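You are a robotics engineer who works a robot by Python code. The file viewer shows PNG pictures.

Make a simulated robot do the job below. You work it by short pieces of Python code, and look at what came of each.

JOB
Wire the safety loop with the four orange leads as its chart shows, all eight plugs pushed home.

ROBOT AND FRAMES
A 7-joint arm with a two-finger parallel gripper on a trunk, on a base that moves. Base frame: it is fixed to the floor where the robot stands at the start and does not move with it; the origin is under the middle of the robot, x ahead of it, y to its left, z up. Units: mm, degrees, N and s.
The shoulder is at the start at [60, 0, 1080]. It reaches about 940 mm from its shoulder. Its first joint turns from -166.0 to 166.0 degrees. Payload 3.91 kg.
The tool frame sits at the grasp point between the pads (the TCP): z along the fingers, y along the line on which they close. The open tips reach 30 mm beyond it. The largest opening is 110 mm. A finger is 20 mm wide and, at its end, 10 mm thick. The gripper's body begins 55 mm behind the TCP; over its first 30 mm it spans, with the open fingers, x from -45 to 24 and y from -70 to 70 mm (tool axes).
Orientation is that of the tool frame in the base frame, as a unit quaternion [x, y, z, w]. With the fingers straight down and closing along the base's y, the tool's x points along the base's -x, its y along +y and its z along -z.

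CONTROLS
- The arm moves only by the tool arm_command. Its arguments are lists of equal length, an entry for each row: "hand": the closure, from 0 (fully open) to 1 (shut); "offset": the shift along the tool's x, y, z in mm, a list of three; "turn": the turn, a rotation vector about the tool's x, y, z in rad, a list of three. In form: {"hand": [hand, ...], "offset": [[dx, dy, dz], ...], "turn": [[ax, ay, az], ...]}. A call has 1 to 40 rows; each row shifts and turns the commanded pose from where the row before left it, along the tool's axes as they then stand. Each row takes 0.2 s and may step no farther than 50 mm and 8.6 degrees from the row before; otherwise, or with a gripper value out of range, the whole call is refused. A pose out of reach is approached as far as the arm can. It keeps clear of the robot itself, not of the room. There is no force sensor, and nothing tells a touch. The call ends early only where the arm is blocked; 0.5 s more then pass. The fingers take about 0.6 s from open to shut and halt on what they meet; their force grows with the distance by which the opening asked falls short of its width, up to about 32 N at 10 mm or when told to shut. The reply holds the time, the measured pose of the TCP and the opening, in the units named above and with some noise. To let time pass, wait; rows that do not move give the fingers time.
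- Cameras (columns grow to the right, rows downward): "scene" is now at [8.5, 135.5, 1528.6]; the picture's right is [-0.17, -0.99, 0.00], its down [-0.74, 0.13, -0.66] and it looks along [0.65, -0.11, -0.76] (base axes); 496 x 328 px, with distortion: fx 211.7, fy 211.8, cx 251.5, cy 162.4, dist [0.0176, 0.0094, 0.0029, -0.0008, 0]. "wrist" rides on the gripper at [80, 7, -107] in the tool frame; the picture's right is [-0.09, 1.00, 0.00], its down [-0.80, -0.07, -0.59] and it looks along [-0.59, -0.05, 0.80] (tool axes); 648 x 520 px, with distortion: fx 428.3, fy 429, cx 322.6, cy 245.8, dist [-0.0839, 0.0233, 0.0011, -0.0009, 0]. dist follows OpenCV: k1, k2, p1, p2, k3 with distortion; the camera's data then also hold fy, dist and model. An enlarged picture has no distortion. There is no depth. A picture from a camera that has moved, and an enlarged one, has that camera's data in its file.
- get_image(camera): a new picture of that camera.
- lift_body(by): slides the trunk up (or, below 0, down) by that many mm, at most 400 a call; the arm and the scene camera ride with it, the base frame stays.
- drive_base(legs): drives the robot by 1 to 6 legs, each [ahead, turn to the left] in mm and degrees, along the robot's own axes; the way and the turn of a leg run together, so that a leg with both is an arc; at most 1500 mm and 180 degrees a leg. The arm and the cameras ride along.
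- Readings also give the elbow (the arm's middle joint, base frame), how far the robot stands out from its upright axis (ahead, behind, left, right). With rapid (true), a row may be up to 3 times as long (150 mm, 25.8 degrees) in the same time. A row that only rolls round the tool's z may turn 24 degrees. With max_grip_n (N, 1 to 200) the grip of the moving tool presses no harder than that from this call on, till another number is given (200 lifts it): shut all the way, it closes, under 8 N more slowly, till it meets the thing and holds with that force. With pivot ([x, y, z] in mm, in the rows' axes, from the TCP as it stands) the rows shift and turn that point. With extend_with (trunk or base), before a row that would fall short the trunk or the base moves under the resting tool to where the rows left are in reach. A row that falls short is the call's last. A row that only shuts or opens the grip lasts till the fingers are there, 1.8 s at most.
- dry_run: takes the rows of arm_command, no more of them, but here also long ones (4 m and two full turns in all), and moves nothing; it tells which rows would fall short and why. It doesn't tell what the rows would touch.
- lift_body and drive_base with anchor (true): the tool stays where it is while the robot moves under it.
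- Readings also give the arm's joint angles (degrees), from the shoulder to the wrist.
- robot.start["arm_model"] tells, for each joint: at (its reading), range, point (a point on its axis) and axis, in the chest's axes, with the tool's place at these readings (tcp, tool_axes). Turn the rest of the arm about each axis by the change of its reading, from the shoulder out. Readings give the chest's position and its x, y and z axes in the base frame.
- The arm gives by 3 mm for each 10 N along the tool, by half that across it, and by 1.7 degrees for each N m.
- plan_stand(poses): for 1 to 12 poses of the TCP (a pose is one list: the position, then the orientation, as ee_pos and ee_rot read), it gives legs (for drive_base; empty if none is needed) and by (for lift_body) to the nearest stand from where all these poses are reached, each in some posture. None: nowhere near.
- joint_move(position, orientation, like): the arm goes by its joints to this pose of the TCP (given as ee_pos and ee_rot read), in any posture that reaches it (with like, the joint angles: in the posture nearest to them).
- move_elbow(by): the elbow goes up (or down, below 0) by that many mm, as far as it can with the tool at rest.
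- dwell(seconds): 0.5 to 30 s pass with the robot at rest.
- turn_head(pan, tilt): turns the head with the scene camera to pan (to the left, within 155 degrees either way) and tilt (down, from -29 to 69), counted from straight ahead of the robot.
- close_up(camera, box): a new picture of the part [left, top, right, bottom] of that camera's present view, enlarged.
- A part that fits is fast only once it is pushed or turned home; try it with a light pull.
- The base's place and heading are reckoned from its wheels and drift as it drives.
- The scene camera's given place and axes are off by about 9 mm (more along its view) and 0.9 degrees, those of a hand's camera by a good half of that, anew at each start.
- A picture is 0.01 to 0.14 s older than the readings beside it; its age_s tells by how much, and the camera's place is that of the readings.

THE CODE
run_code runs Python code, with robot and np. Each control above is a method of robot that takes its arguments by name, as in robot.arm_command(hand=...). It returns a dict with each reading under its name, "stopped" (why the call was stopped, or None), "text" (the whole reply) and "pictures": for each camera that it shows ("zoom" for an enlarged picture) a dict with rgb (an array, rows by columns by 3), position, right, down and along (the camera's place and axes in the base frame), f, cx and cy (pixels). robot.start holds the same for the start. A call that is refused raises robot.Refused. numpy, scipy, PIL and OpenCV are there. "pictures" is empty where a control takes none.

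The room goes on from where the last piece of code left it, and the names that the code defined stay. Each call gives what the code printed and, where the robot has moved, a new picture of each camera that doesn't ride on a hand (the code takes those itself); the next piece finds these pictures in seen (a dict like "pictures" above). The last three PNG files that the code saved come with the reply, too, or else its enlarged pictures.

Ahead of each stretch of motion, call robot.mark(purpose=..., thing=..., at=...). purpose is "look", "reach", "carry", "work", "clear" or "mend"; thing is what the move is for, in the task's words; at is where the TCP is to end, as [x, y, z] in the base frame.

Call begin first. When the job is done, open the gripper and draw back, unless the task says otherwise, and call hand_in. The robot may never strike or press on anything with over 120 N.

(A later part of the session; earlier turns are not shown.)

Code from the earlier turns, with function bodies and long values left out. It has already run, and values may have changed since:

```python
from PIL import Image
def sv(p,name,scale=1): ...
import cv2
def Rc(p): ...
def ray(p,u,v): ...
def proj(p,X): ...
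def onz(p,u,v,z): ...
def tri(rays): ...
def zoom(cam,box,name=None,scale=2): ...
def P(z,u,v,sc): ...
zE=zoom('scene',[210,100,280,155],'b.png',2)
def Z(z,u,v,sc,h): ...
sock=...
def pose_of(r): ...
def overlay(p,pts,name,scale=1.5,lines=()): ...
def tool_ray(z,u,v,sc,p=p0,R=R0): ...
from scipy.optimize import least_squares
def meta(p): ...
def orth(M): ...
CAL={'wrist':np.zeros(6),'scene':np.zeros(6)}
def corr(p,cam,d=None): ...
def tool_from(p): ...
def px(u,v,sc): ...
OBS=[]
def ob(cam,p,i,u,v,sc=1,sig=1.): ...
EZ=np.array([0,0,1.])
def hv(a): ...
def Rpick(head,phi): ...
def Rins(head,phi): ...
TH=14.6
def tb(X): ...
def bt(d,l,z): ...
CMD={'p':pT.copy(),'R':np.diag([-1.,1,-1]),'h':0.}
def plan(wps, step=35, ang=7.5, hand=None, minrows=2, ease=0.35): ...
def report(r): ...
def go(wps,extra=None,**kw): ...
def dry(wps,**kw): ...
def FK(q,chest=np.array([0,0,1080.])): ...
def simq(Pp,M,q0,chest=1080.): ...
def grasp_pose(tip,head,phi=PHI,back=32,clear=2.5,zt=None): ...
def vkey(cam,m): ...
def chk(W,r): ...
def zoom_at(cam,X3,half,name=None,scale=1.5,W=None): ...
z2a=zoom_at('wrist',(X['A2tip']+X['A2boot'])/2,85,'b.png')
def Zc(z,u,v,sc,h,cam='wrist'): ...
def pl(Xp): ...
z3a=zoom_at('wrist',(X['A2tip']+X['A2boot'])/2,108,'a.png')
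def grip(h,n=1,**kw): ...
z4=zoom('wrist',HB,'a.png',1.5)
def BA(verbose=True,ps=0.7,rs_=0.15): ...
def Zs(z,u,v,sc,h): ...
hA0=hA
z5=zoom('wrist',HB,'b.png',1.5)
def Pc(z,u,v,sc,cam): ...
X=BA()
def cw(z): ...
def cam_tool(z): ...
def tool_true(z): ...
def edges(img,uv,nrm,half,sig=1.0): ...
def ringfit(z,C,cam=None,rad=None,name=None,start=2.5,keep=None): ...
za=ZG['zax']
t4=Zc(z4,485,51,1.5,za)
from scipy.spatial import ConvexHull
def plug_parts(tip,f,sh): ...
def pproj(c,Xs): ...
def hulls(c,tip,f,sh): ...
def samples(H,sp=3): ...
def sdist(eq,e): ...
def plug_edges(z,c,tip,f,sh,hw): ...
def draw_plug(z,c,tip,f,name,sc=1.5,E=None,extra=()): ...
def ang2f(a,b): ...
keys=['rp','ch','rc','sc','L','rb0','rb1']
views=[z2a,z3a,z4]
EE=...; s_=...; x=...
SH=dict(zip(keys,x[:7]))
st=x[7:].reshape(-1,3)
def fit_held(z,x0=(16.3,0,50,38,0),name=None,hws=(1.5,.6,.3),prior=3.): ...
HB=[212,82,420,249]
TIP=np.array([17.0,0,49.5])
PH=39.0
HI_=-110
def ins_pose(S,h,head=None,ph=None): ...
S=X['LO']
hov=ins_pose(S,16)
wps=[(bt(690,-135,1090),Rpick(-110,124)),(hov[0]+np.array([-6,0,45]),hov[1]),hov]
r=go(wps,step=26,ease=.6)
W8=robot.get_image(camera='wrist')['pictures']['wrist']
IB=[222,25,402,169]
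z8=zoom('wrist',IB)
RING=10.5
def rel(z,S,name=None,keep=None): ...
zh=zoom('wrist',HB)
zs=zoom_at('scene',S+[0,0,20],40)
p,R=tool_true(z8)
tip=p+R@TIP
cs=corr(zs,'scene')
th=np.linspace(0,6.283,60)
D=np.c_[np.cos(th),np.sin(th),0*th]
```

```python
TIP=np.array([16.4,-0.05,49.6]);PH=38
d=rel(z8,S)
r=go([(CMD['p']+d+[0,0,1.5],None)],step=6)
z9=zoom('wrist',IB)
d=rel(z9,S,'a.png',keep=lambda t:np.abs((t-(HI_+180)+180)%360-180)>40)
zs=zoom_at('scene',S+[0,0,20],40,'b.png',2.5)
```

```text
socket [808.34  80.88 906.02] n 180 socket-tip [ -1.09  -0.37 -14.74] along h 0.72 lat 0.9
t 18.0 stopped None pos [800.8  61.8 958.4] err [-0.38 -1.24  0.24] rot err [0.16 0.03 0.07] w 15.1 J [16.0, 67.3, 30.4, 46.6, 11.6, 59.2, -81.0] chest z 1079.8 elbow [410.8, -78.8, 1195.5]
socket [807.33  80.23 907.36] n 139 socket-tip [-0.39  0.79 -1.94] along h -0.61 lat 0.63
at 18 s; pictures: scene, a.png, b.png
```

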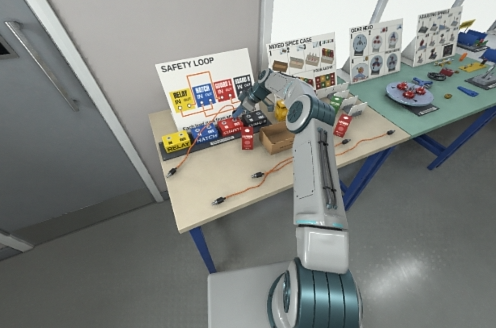

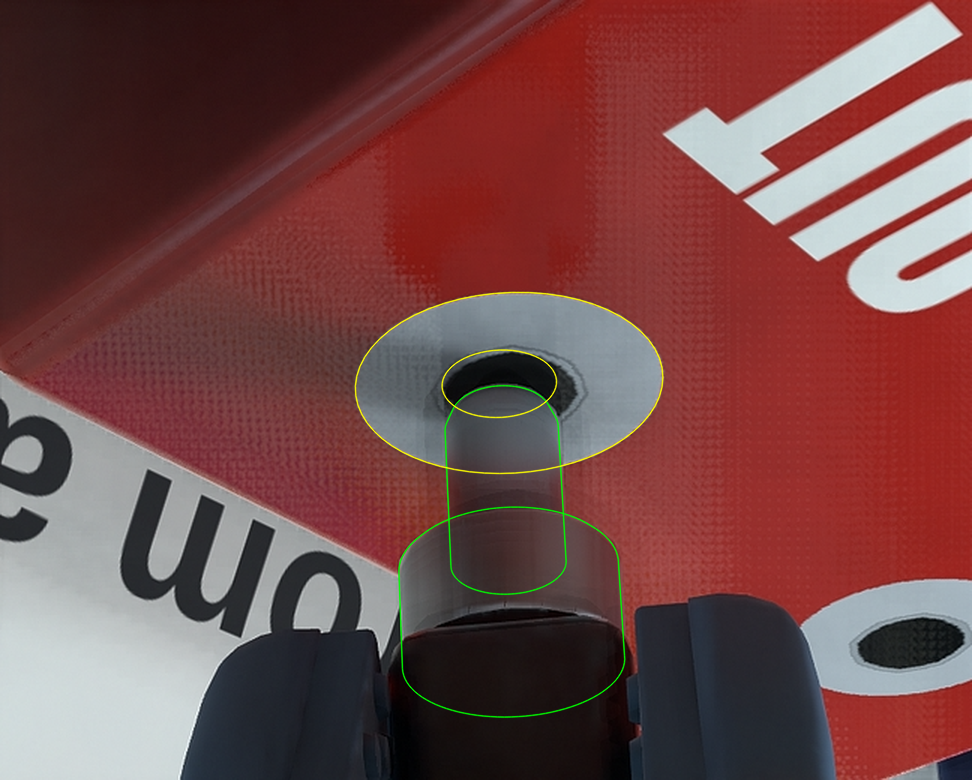

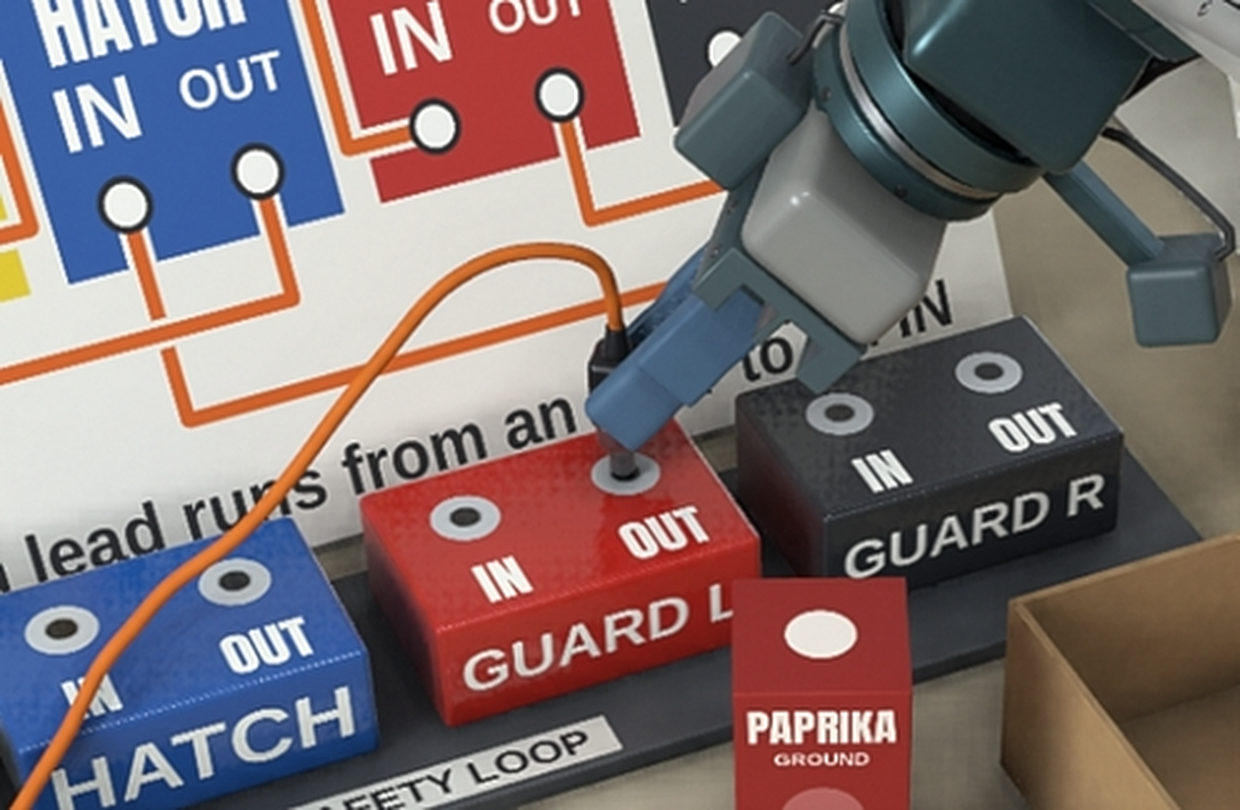

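```python
robot.mark(purpose='work',thing='push plug home in GUARD L OUT',at=(CMD['p']+d+[0,0,-12]).tolist())
pA=CMD['p']+np.r_[d[:2]*.8,0]
r=go([(pA+[0,0,-1.5],None),(pA+[0,0,d[2]-12],None)],step=3.5,ease=0)
z10=zoom('wrist',[222,65,402,209])
d=rel(z10,S,'a.png',keep=lambda t:np.abs((t-(HI_+180)+180)%360-180)>80)
sv(z10,'c.png',1.5)
zs=zoom_at('scene',S+[0,0,20],40,'b.png',2.5)
```

```text
t 19.3 stopped None pos [798.6  61.  949.6] err [-2.27 -2.67  5.38] rot err [ 0.22 -0.24  0.06] w 15.1 J [16.3, 68.0, 30.6, 47.2, 11.8, 58.1, -81.9] chest z 1080.1 elbow [415.7, -82.5, 1191.1]
socket [809.3   80.87 906.31] n 99 socket-tip [0.69 1.69 6.24] along h -1.82 lat -0.08
at 19 s; pictures: scene, a.png, c.png, b.png
```

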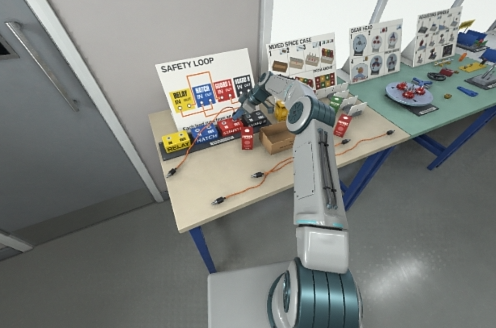

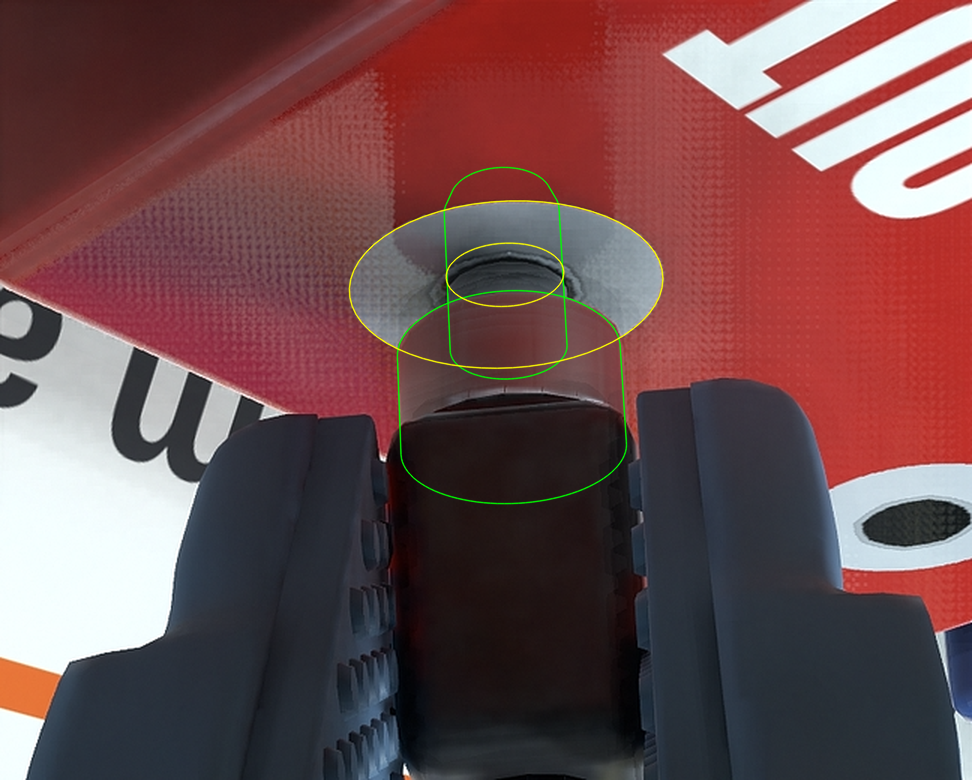

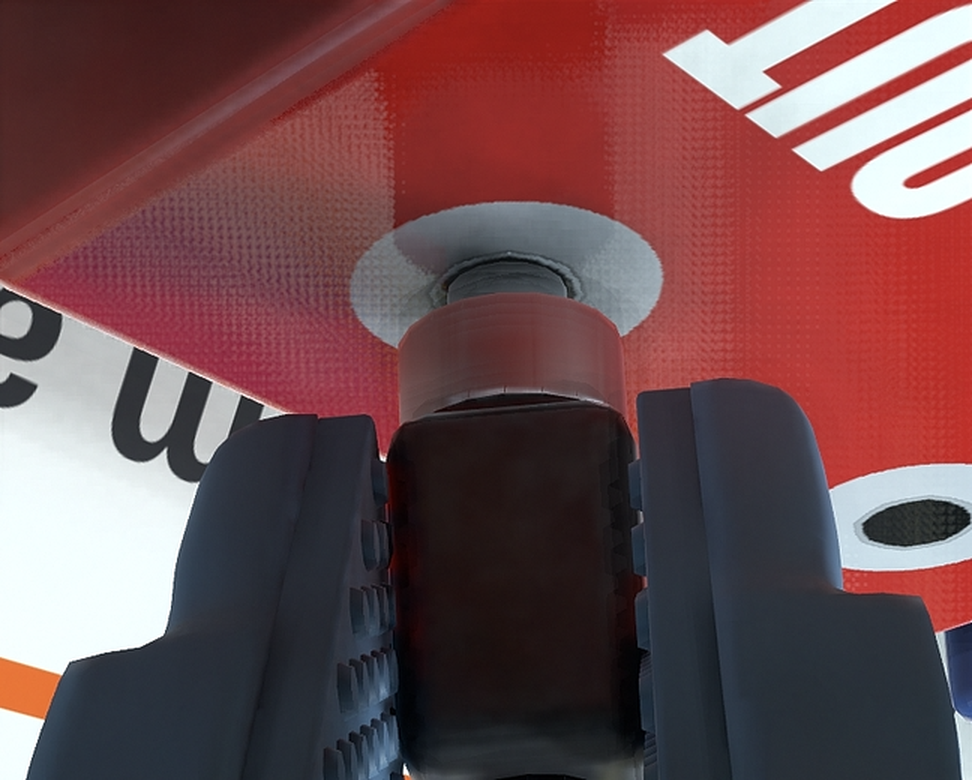

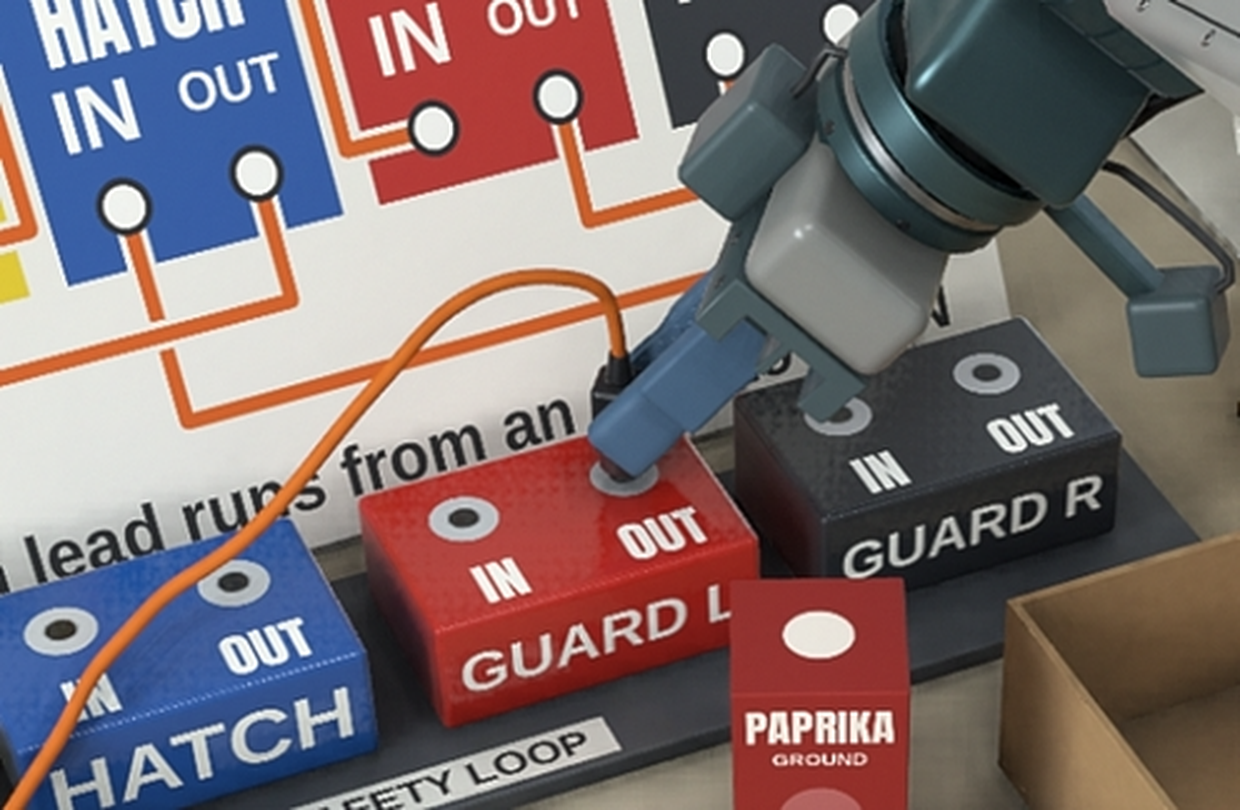

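```python
r=go([(CMD['p']-2.8*hv(HI_)+[0,0,-5],None)],step=2.5,ease=0)
SB=[222,65,402,209]
z11=zoom('wrist',SB)
d=rel(z11,S,'a.png',keep=lambda t:np.abs((t-(HI_+180)+180)%360-180)>85)
sv(z11,'c.png',1.5)
```

```text
t 20.0 stopped None pos [800.7  61.1 945.9] err [-1.12 -5.2   6.68] rot err [ 0.08 -0.16 -0.1 ] w 15.1 J [16.1, 68.3, 30.4, 47.1, 11.6, 57.9, -81.8] chest z 1080.0 elbow [416.7, -81.1, 1188.0]
socket [807.67  81.05 907.37] n 91 socket-tip [ 0.54  1.41 11.03] along h -1.51 lat -0.03
at 20 s; pictures: scene, a.png, c.png
```

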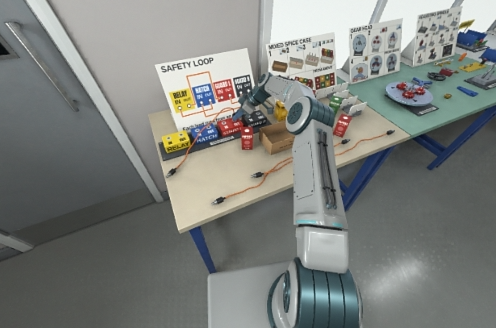

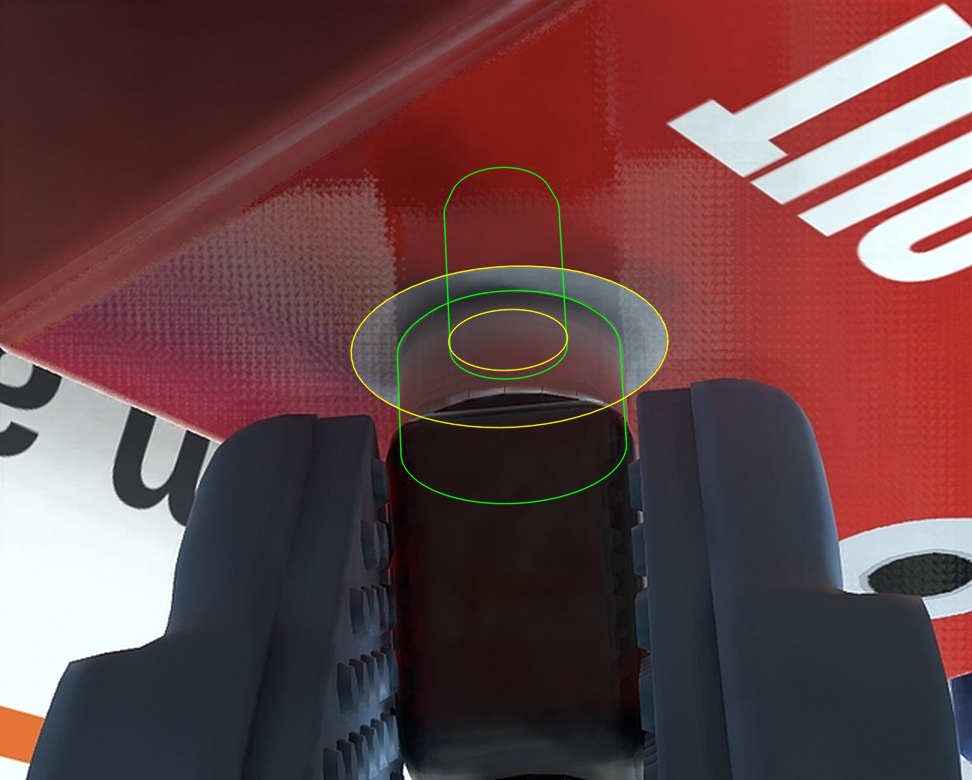

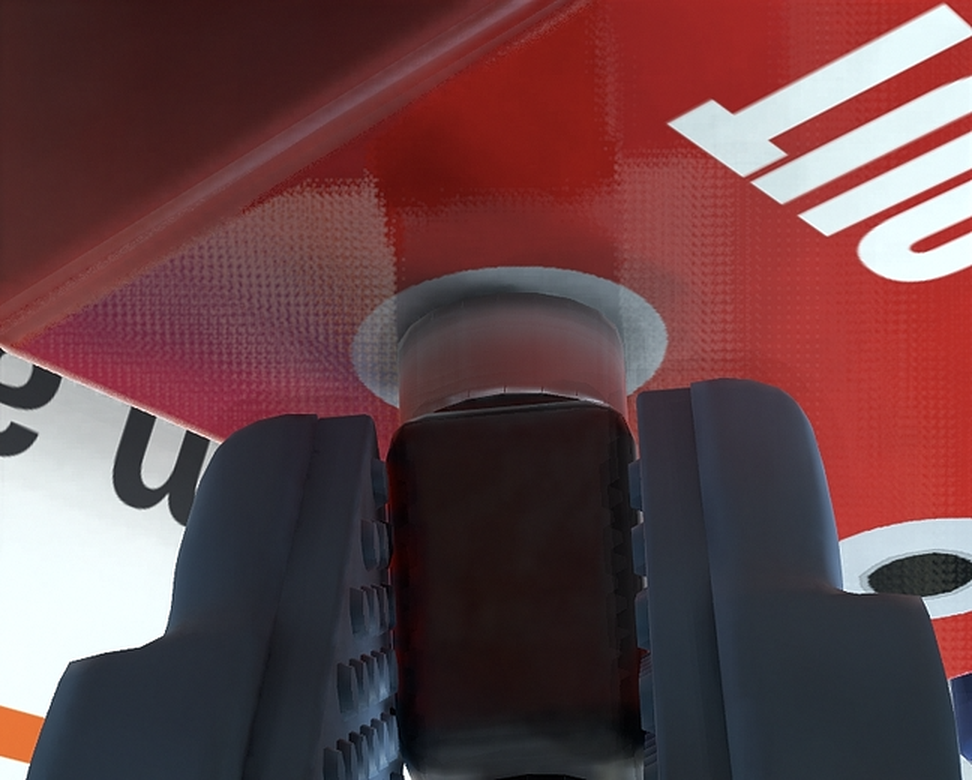

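```python
KEEP=lambda t:np.abs((t-(HI_+180)+180)%360-180)>85
r=go([(CMD['p']-1.0*hv(HI_)+[0,0,-2.5],None)],step=2.5,ease=0)
z12=zoom('wrist',SB)
d=rel(z12,S,keep=KEEP)
sv(z12,'c.png',1.5)
```

```text
t 20.7 stopped None pos [800.7  61.1 945.9] err [-1.47 -6.14  9.18] rot err [ 0.08 -0.16 -0.1 ] w 15.1 J [15.9, 68.5, 30.3, 46.7, 11.5, 58.1, -81.7] chest z 1080.0 elbow [417.5, -82.0, 1189.0]
socket [807.7   81.06 907.46] n 92 socket-tip [ 0.54  1.4  11.05] along h -1.5 lat -0.03
at 21 s; pictures: scene, c.png
```

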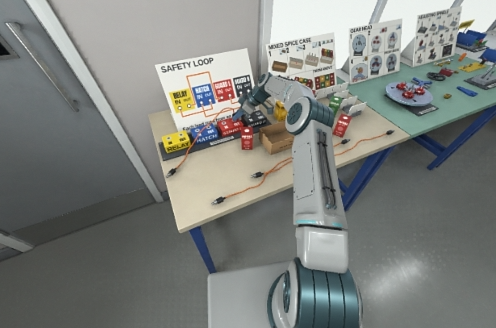

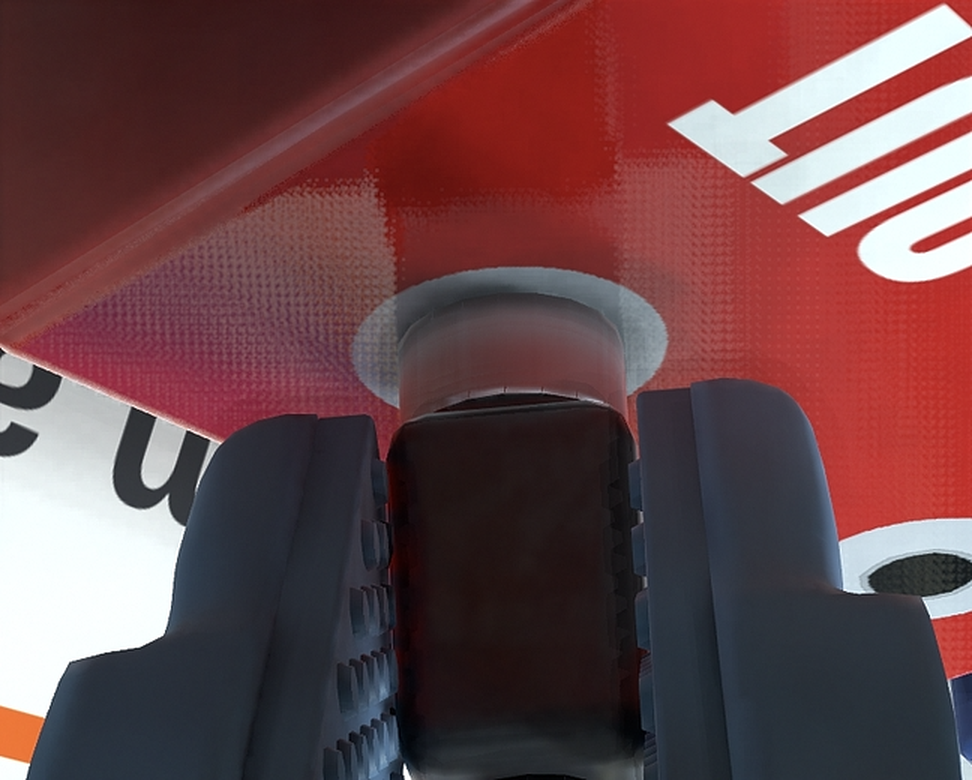

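```python
pN=pose_of(LAST)[0]+np.array([.4,1.0,.4])
robot.mark(purpose='work',thing='light pull on plug in GUARD L OUT',at=(pN+[0,0,1.6]).tolist())
r=go([(pN+[0,0,1.6]+.5*hv(HI_),None)],step=5,ease=0)
z13=zoom('wrist',SB)
d=rel(z13,S,keep=KEEP)
sv(z13,'c.png',1.5)
```

```text
t 21.4 stopped None pos [801.   61.2 946. ] err [ 0.07 -0.43 -1.9 ] rot err [-0.16  0.12 -0.01] w 15.1 J [16.1, 68.1, 30.3, 47.2, 11.4, 58.2, -81.6] chest z 1079.5 elbow [416.1, -80.3, 1190.7]
socket [806.95  80.27 906.65] n 94 socket-tip [ 0.68  1.67 10.89] along h -1.8 lat -0.07
at 21 s; pictures: scene, c.png
```

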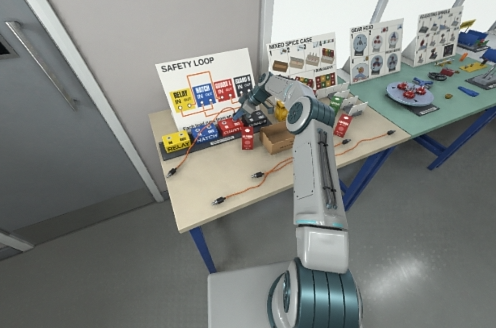

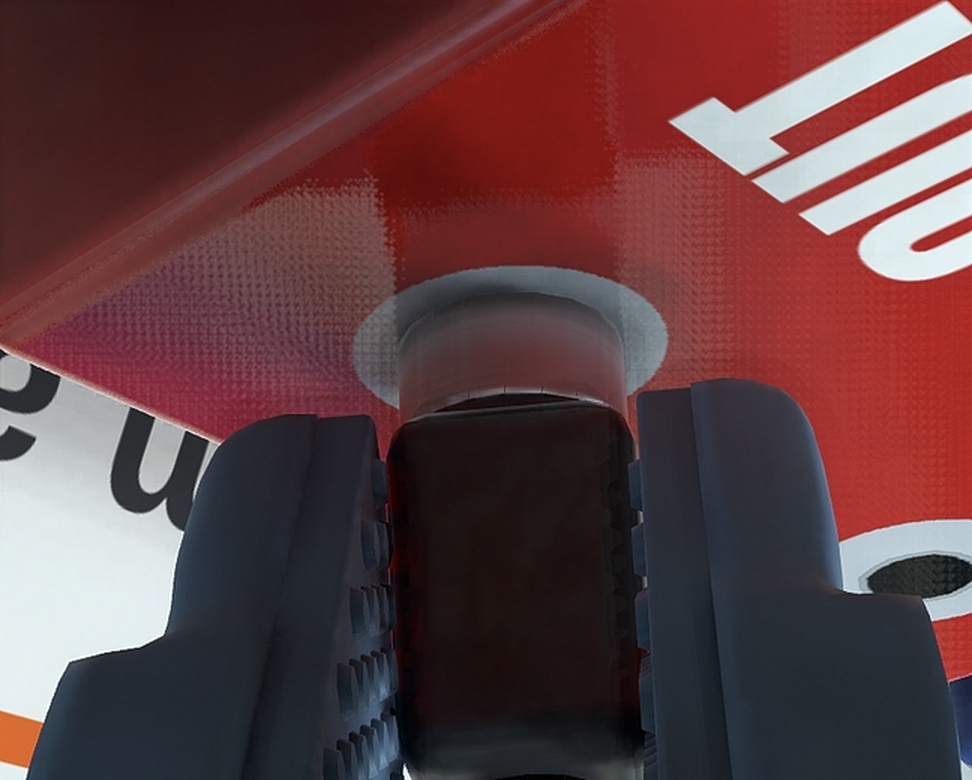

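```python
zq=zoom('scene',[155,158,205,191],'a.png',2)
zq2=zoom('scene',[150,90,300,190],'b.png',2)
```

```text
at 21 s; pictures: a.png, b.png
```

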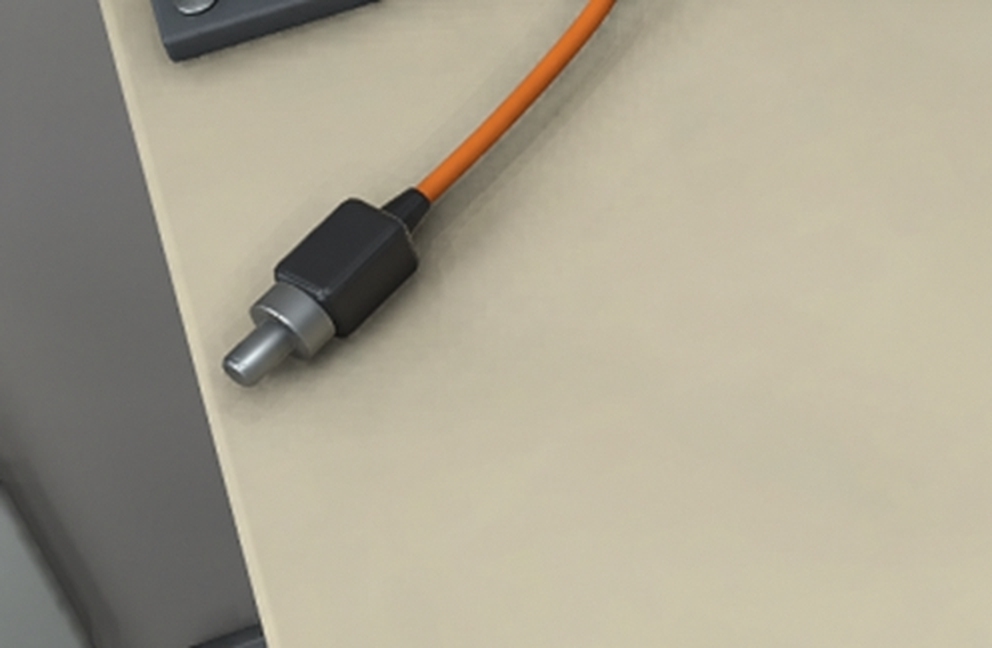

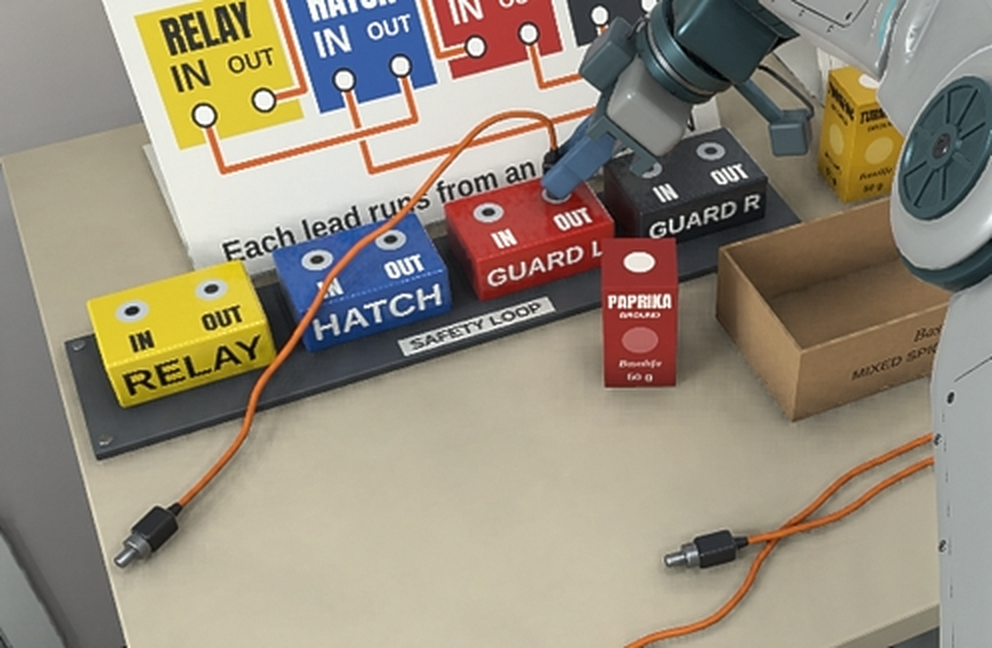

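```python
ZA=868.5
def loose(z,tipuv,bootuv,sc,cam='scene',zt=None,zb=None):
    t=Zc(z,*tipuv,sc,zt or ZA,cam);b=Zc(z,*bootuv,sc,zb or ZA,cam);d=t-b;h=np.degrees(np.arctan2(d[1],d[0]))
    print('tip',t,tb(t),'len',np.linalg.norm(d).round(1),'head',h.round(1),'table',(h-TH).round(1));return t,h
t1,h1=loose(zq,(238,371),(424,194),2)
print('turmeric',Zs(zE,893,252,2,860),Zs(zE,846,192,2,860))
# extent of the block on the hand's -x side, from the scene picture
pp,RR=tool_true(z10)
for uv in [(678,168),(730,222),(778,42),(812,75),(808,428),(868,382),(1132,375),(1218,375),(1230,290),(1128,275)]:
    o,rr=Pc(zs,*uv,2.5,'scene');o=RR.T@(o-pp);rr=RR.T@rr;print(uv,[ (o+rr*(y-o[1])/rr[1]) for y in (-20,20,65)])
h1=h1-360 if h1>0 else h1
PHI=45
pg,Rg=grasp_pose(t1,h1,phi=PHI,back=32,clear=3,zt=860.5)
pre=pg+np.array([0,0,45])-10*hv(h1)
wps=[(CMD['p']-40*CMD['R'][:,2]+[0,0,18],CMD['R']),(bt(700,-60,1075),Rpick(-150,95)),(pre+[0,0,60]-25*hv(h1),Rpick(h1+15,55)),(pre,Rg)]
dry(wps+[(pg,Rg)])
rows,Pp,M=plan(wps);print(simq(Pp,M,LAST['joint angles'])[::3])
```

```text
tip [544.94 370.04 868.5 ] [620.62 220.73 868.5 ] len 51.9 head 141.0 table 126.4
turmeric [ 763.32 -346.    860.  ] [ 807.93 -347.07  860.  ]
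(678, 168) [array([-37.01, -20.  , -38.12]), array([-45.85,  20.  , -65.13]), array([-55.8,  65. , -95.5])]
(730, 222) [array([-15.45, -20.  , -35.38]), array([-25.38,  20.  , -62.52]), array([-36.56,  65.  , -93.06])]
(778, 42) [array([-41.7 , -20.  , -90.66]), array([ -50.31,   20.  , -115.  ]), array([ -59.99,   65.  , -142.39])]
(812, 75) [array([-28.69, -20.  , -89.86]), array([ -37.96,   20.  , -114.25]), array([ -48.38,   65.  , -141.68])]
(808, 428) [array([ 46.33, -20.  ,   3.77]), array([ 33.27,  20.  , -25.35]), array([ 18.58,  65.  , -58.11])]
(868, 382) [array([ 48.01, -20.  , -23.21]), array([ 34.87,  20.  , -50.96]), array([ 20.08,  65.  , -82.19])]
(1132, 375) [array([ 99.72, -20.  , -84.51]), array([  83.96,   20.  , -109.16]), array([  66.23,   65.  , -136.9 ])]
(1218, 375) [array([ 116.67,  -20.  , -103.38]), array([ 100.05,   20.  , -127.08]), array([  81.35,   65.  , -153.74])]
(1230, 290) [array([  98.59,  -20.  , -126.49]), array([  82.89,   20.  , -149.02]), array([  65.22,   65.  , -174.37])]
(1128, 275) [array([  75.36,  -20.  , -108.41]), array([  60.83,   20.  , -131.85]), array([  44.48,   65.  , -158.23])]
22 rows
every row is in reach
[[ 16.04  68.09  30.37  46.91  11.46  58.28 -81.53   0.  ]
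 [ 17.55  60.22  28.48  51.04  11.11  60.87 -75.56   0.  ]
 [  8.94  47.22  17.64  62.12   6.23  59.35 -50.25   0.  ]
 [ -5.67  41.44   6.63  65.02  -1.76  67.96 -20.61   0.  ]
 [-13.9   48.02   3.79  54.81   2.19  85.28   4.22   0.  ]
 [-19.35  58.67   4.44  41.75  11.15  98.03  29.28   0.  ]
 [-20.24  64.71   6.54  39.53  20.83  99.77  48.59   0.  ]
 [-16.89  64.51   9.08  53.53  30.32  87.04  53.05   0.  ]]
at 21 s; pictures: scene
```

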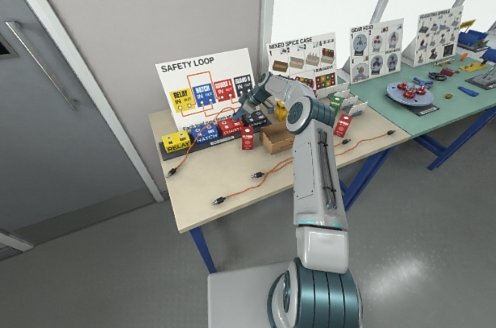

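```python
robot.mark(purpose='clear',thing='plug in GUARD L OUT',at=wps[0][0].tolist())
r=grip(1-34/110)
robot.mark(purpose='reach',thing='second plug of first lead',at=pg.tolist())
r=go(wps,step=30,ease=.5)
def look_plug(t,h,name='a.png'):
    W=robot.get_image(camera='wrist')['pictures']['wrist'];chk(W,LAST)
    return zoom_at('wrist',t-26*hv(h),85,name,W=W)
zp=look_plug(t1,h1)
zoom('scene',[150,90,300,190],'b.png',2);
```

```text
t 22.1 stopped None pos [800.4  60.8 947.6] err [-0.53 -0.83 -0.3 ] rot err [-0.22  0.21  0.02] w 33.6 J [15.9, 68.3, 30.2, 46.3, 11.4, 58.8, -81.4] chest z 1079.8 elbow [413.3, -82.8, 1189.7]
t 27.1 stopped None pos [588.  336.5 935.6] err [-0.59  1.78 -1.18] rot err [-0.3  -0.03  0.16] w 33.6 J [-17.2, 64.5, 8.7, 53.6, 30.4, 87.1, 52.9] chest z 1079.8 elbow [401.6, 107.8, 1208.3]
mount [  78.24    6.4  -108.65] [-0.05 -0.09 -0.07] vs cmd [ 1.09  0.03 -1.08] [-0.29 -0.15  0.18] FK [-1.16  0.67 -1.11]
at 27 s; pictures: scene, a.png, b.png
```

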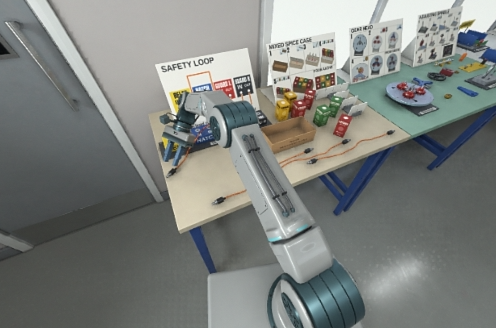

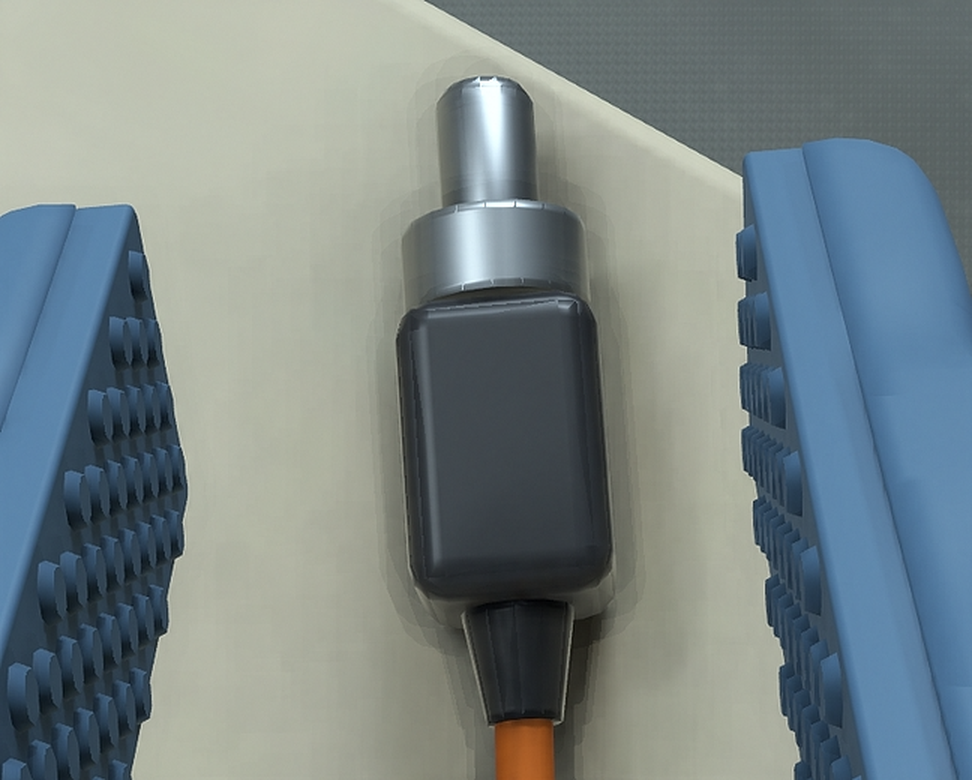

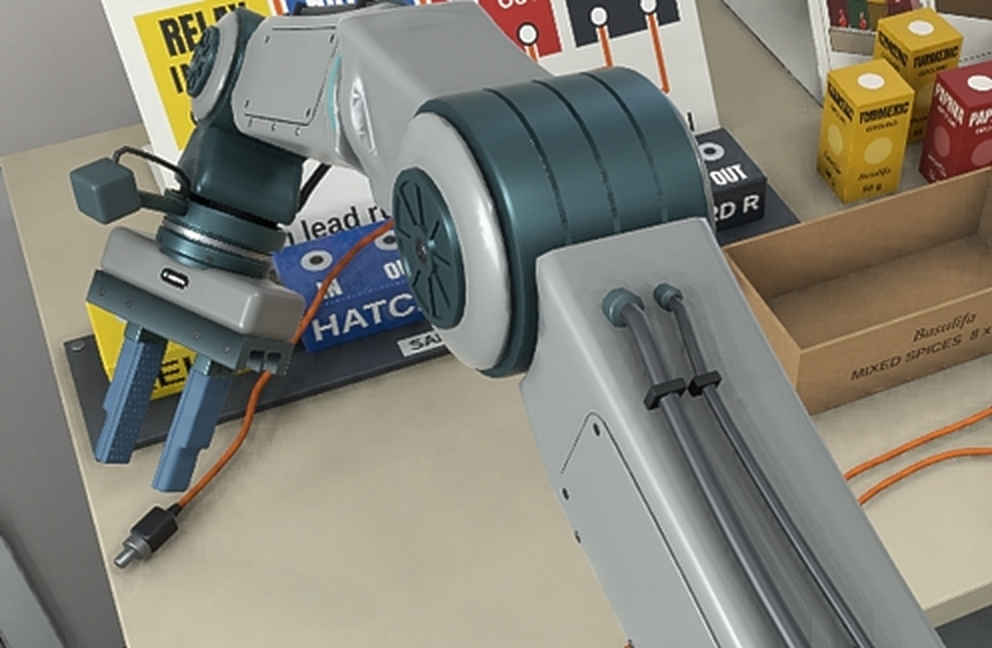

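```python
RING=10.42
def fit_table(z,t,h,name=None,hws=(3,1.2,.5,.3),free=False,cam=None,za=None):
    c=cam or cw(z);za=za or ZA
    x=np.r_[t[:2],h,za,0] if free else np.r_[t[:2],h]
    def pf(x):
        if free: return np.r_[x[:2],x[3]],hv(x[2])*np.cos(np.radians(x[4]))-EZ*np.sin(np.radians(x[4]))
        return np.r_[x[:2],za],hv(x[2])
    for hw in hws:
        E=plug_edges(z,c,*pf(x),SH,hw)
        def f(y): return np.concatenate([sdist(eq,e) for (V,ss,eq),e in zip(hulls(c,*pf(x+y),SH),E)])
        s_=least_squares(f,np.zeros(len(x))+1e-3,loss='cauchy',f_scale=.7 if hw<1 else 3);x=x+s_.x
    if name: draw_plug(z,c,*pf(x),name,E=E)
    print('fit',x,'n',[len(e) for e in E],'med',np.median(np.abs(s_.fun)).round(2))
    return pf(x)[0],x[2]
t2,h2=loose(zp,(485,90),(525,722),1.5,'wrist');h2-=360
t2,h2=fit_table(zp,t2,h2,'a.png',hws=(1,.5,.3));fit_table(zp,t2,h2,free=True,hws=(.6,.3))
print(t2-t1,h2-h1)
```

```text
tip [546.16 370.82 868.5 ] [621.99 221.17 868.5 ] len 51.9 head 141.3 table 126.7
fit [ 546.08  370.53 -218.36] n [59, 50, 36] med 0.37
fit [ 546.42  370.38 -218.46  869.87   -1.16] n [60, 52, 37] med 0.39
[1.14 0.49 0.  ] 0.6244295399849022
at 27 s; pictures: a.png
```

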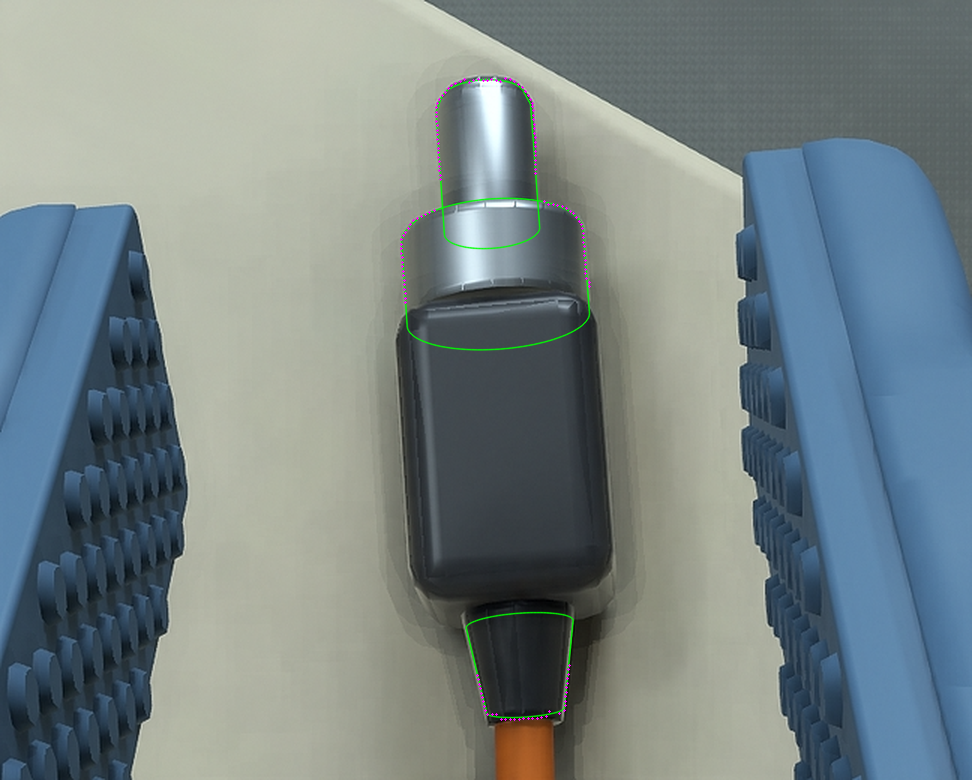

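```python
def descend_and_grip(t,h,phi,zref,back=None,clear=2.2):
    back=back or (31 if phi<40 else 32.5)
    pg,Rg=grasp_pose(t,h,phi=phi,back=back,clear=clear,zt=t[2]-8)
    off=tool_true(zref)[0]-CMD['p'];off=0.5*off+0.5*(pose_of(LAST)[0]-CMD['p'])
    pg=pg-0.8*off;print('grasp',pg,'off',off)
    go([(pg,Rg)],hand=1-28/110,step=18,ease=.7)
    zb=zoom('wrist',HB)
    pT_,RT_=tool_true(zb);xb=fit_held(zb,(*(RT_.T@(t-pT_)),phi,0),name='b.png',hws=(2.5,1,.5,.3))
    print('expected in tool',RT_.T@(t-pT_),'axis over corner',xb[0]*np.cos(np.radians(phi))-xb[2]*np.sin(np.radians(phi))+10*np.cos(np.radians(phi))+30*np.sin(np.radians(phi)))
    return xb
xb=descend_and_grip(t2,h2,45,zp)
```

```text
grasp [582.46 340.86 891.89] off [ 0.25  0.9  -1.13]
t 28.5 stopped None pos [582.3 341.1 891.4] err [-0.16  0.24 -0.49] rot err [-0.11 -0.03 -0.01] w 28.3 J [-17.8, 68.1, 8.8, 53.8, 30.2, 83.9, 50.9] chest z 1079.8 elbow [406.4, 115.9, 1183.9]
held [18.79  0.   49.07 45.7   0.24] n [64, 56, 40] med 0.52
expected in tool [18.95  0.31 49.19] axis over corner 6.876420154330237
at 29 s; pictures: scene, b.png
```

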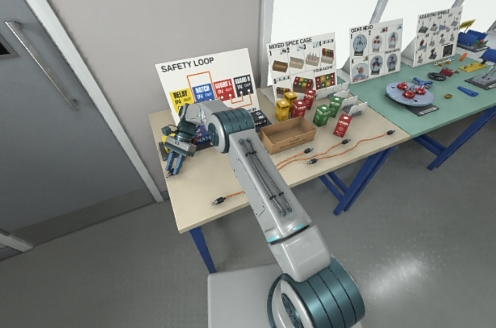

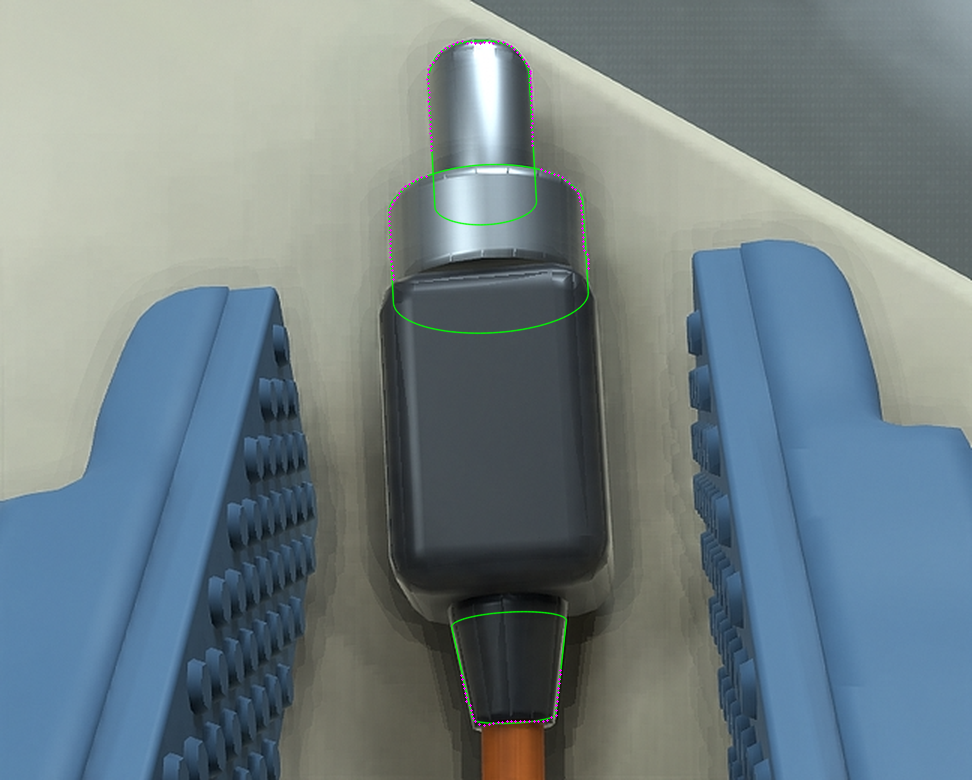

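```python
r=grip(1.0)
zc_=zoom('wrist',HB);xh=fit_held(zc_,xb,hws=(1.2,.5,.3))
TIP=np.array([18.9,0,49.1]);PH=45;HI_=-140;S=X['GI']
hov=ins_pose(S,16)
wps=[(bt(652,145,975),Rpick(-218,58)),(bt(670,0,1070),Rpick(-195,98)),(bt(725,-160,1060),Rpick(-160,126))]
dry(wps+[hov,ins_pose(S,-18)])
robot.mark(purpose='carry',thing='second plug of first lead to GUARD R IN',at=ins_pose(S,-12)[0].tolist())
r=go(wps,step=28,ease=.5)
W=robot.get_image(camera='wrist')['pictures']['wrist'];sv(W,'a.png',1.5)
zoom('scene',[170,50,320,170],'b.png',2);
```

```text
t 29.1 stopped None pos [582.4 341.2 891.3] err [-0.06  0.34 -0.59] rot err [-0.25  0.02 -0.07] w 14.8 J [-17.8, 68.2, 8.8, 53.7, 30.1, 83.9, 50.9] chest z 1079.8 elbow [408.0, 114.7, 1183.4]
held [18.99  0.15 49.09 45.71  0.22] n [64, 56, 40] med 0.66
20 rows
every row is in reach
t 33.0 stopped None pos [ 740.2   27.9 1057.9] err [-1.72 -0.02 -2.1 ] rot err [-0.01 -0.1   0.22] w 14.8 J [13.0, 35.6, 17.3, 86.1, 6.1, 25.6, -26.5] chest z 1079.8 elbow [308.2, -48.1, 1368.0]
at 33 s; pictures: scene, a.png, b.png
```

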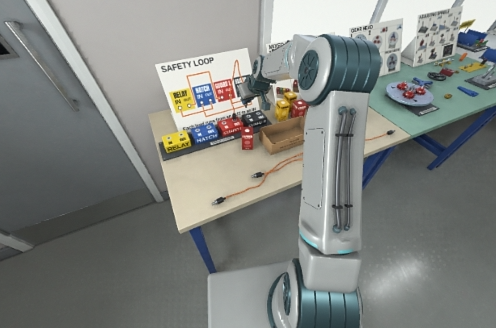

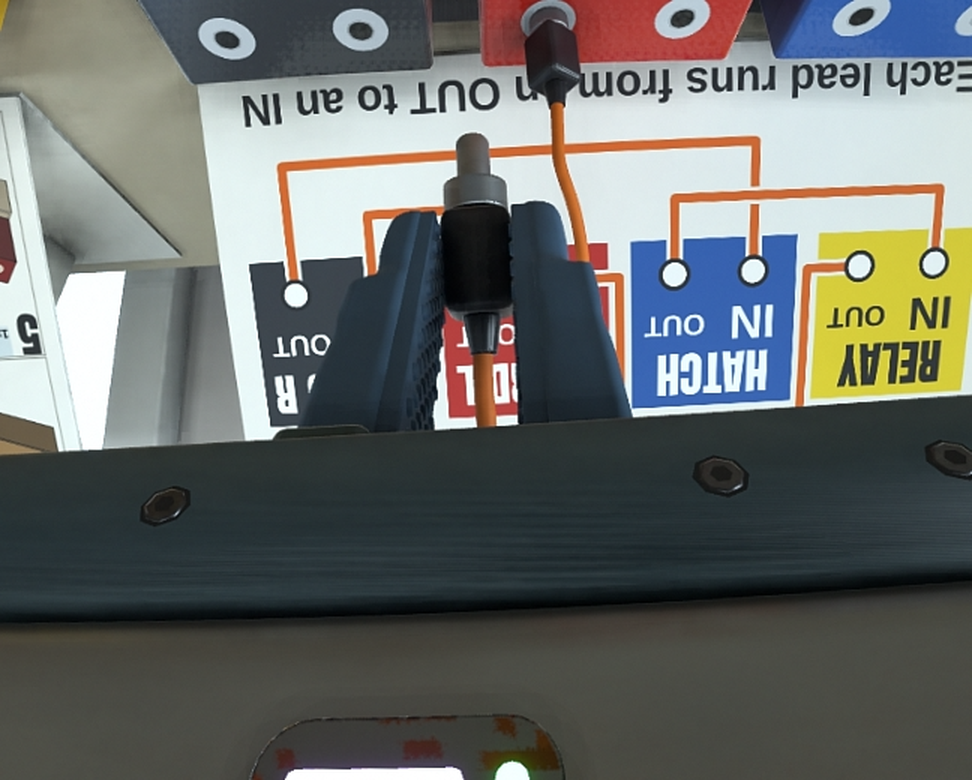

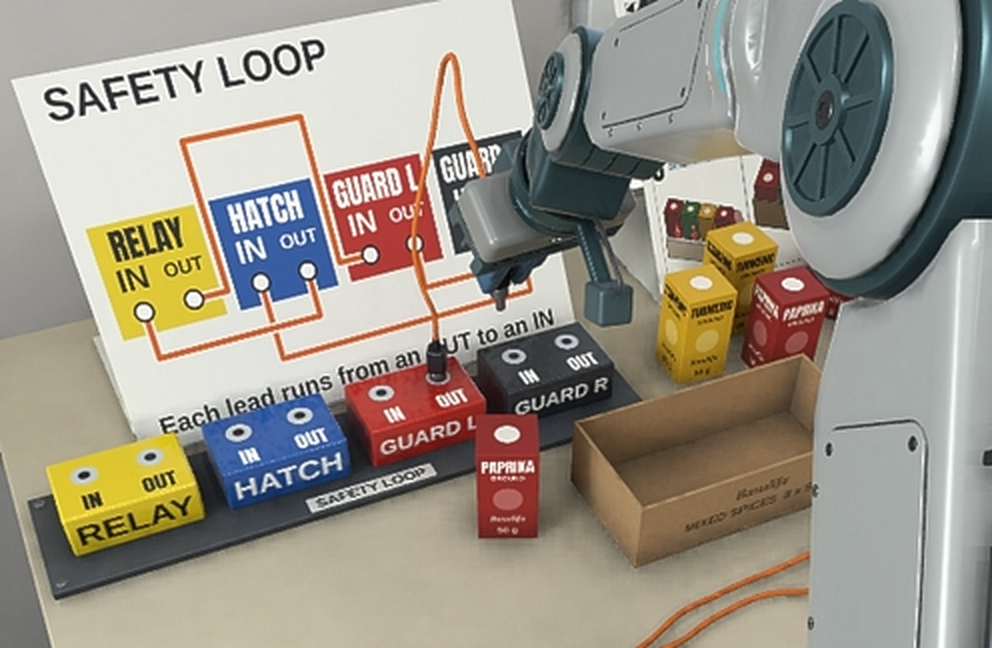

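```python
za_=zoom('wrist',[120,0,280,128]);zb_=zoom('wrist',[430,0,620,152])
for z,ks in ((za_,['GO','GI']),(zb_,['LI','HO'])):
    for k in ks:
        C,r_,n,md=ringfit(z,X[k]);print(k,C-X[k],r_,n,md)
        if n>100: OBS.append(('wrist',meta(z),k,proj(cw(z),C)[0],1.0))
C=ringfit(z8,X['LO'])[0];OBS.append(('wrist',meta(z8),'LO',proj(cw(z8),C)[0],1.0))
CAL0={k:v.copy() for k,v in CAL.items()};VD0=dict(VD)
Xn=BA()
for k in sock: print(k,Xn[k],Xn[k]-X[k])
CAL.update(CAL0);VD=VD0   # keep the calibration the plug model was fitted with
S=X['GI'];hov=ins_pose(S,14)
r=go([(hov[0]+np.array([-10,0,40]),Rins(HI_-3,PH-1)),hov],step=24,ease=.7)
def look_socket(S,name='a.png'):
    global TIP
    zh=zoom('wrist',HB);xh=fit_held(zh,(*TIP,PH,0),hws=(1.,.5,.3))
    z=zoom('wrist',IB);d=rel(z,S,name)
    return z,d,xh
z,d,xh=look_socket(S)
zs=zoom_at('scene',S+[0,0,40],55,'b.png',2.5)
```

```text
GO [-0.18 -1.04  0.  ] 10.500993062550386 180 0.10775771472253118
GI [-0.28 -1.35  0.  ] 10.504075199146591 180 0.11475941126637657
LI [-0.01 -1.11  0.  ] 10.50911151669403 180 0.08270343874873556
HO [-0.15 -1.04  0.  ] 10.508672361768864 142 0.0796815436445862
wrist [ 2.93  8.9  11.67 -0.63 -0.49 -0.09] [0.48 0.51 0.69 0.16 0.17 0.11]
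scene [-3.69  0.63  5.19 -0.05  0.38 -0.91] [4.2  2.02 2.25 0.13 0.24 0.13]
[ 0.79  9.79 29.98] {'zax': np.float64(868.7338950984135), 'ztop': np.float64(907.042140153777)} [1.48 1.06]
[[-0.07  0.24  0.11 -0.09 -0.02  0.01]
 [-0.11 -0.34  0.05  0.09 -0.02  0.01]
 [-0.03  0.21 -0.38  0.02 -0.02  0.01]
 [-0.07 -0.06  0.02  0.   -0.01 -0.01]
 [ 0.03  0.14 -0.1  -0.05 -0.01  0.01]
 [ 0.34  0.04  0.14 -0.02  0.06  0.02]
 [ 0.01 -0.31  0.    0.05 -0.02  0.05]
 [-0.01 -0.04 -0.02  0.01 -0.   -0.  ]]
rms 0.31281748075082216 max 1.4838173454475354
fix [-0.    0.31 -0.1  -0.69 -0.02  0.24  0.28  0.2  -0.21  0.01 -0.26 -0.28 -0.12  0.16 -0.42  0.28  0.12 -0.01  0.39 -0.95  0.25 -0.35  0.6   0.71 -0.44  0.1
 -0.07 -0.12  0.05  0.15  0.04  0.12 -0.43 -0.23  0.44 -0.01]
RI [724.76 367.22 907.04] [-0.08 -1.16  0.77]
RO [739.41 317.43 907.04] [-0.18 -1.09  0.77]
HI [758.89 248.35 907.04] [-0.33 -0.99  0.77]
HO [773.13 198.68 907.11] [-0.54 -0.93  0.79]
LI [793.19 129.57 907.03] [-0.49 -0.84  0.75]
LO [807.77  79.57 907.  ] [-0.63 -0.7   0.76]
GI [827.69  10.64 907.03] [-0.95 -0.71  0.79]
GO [842.09 -39.23 907.05] [-0.95 -0.25  0.78]
t 34.7 stopped None pos [812.9  -2.2 965.8] err [ 0.62  0.17 -2.52] rot err [ 0.06  0.13 -0.21] w 14.8 J [27.9, 60.5, 38.2, 67.7, 6.1, 29.1, -59.7] chest z 1079.8 elbow [377.0, -142.1, 1240.5]
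held [19.57  0.21 48.13 46.15  0.04] n [65, 57, 40] med 0.38
socket [826.74  10.25 908.28] n 180 socket-tip [ -1.79  -0.68 -10.93] along h 1.81 lat 0.63
at 36 s; pictures: scene, a.png, b.png
```

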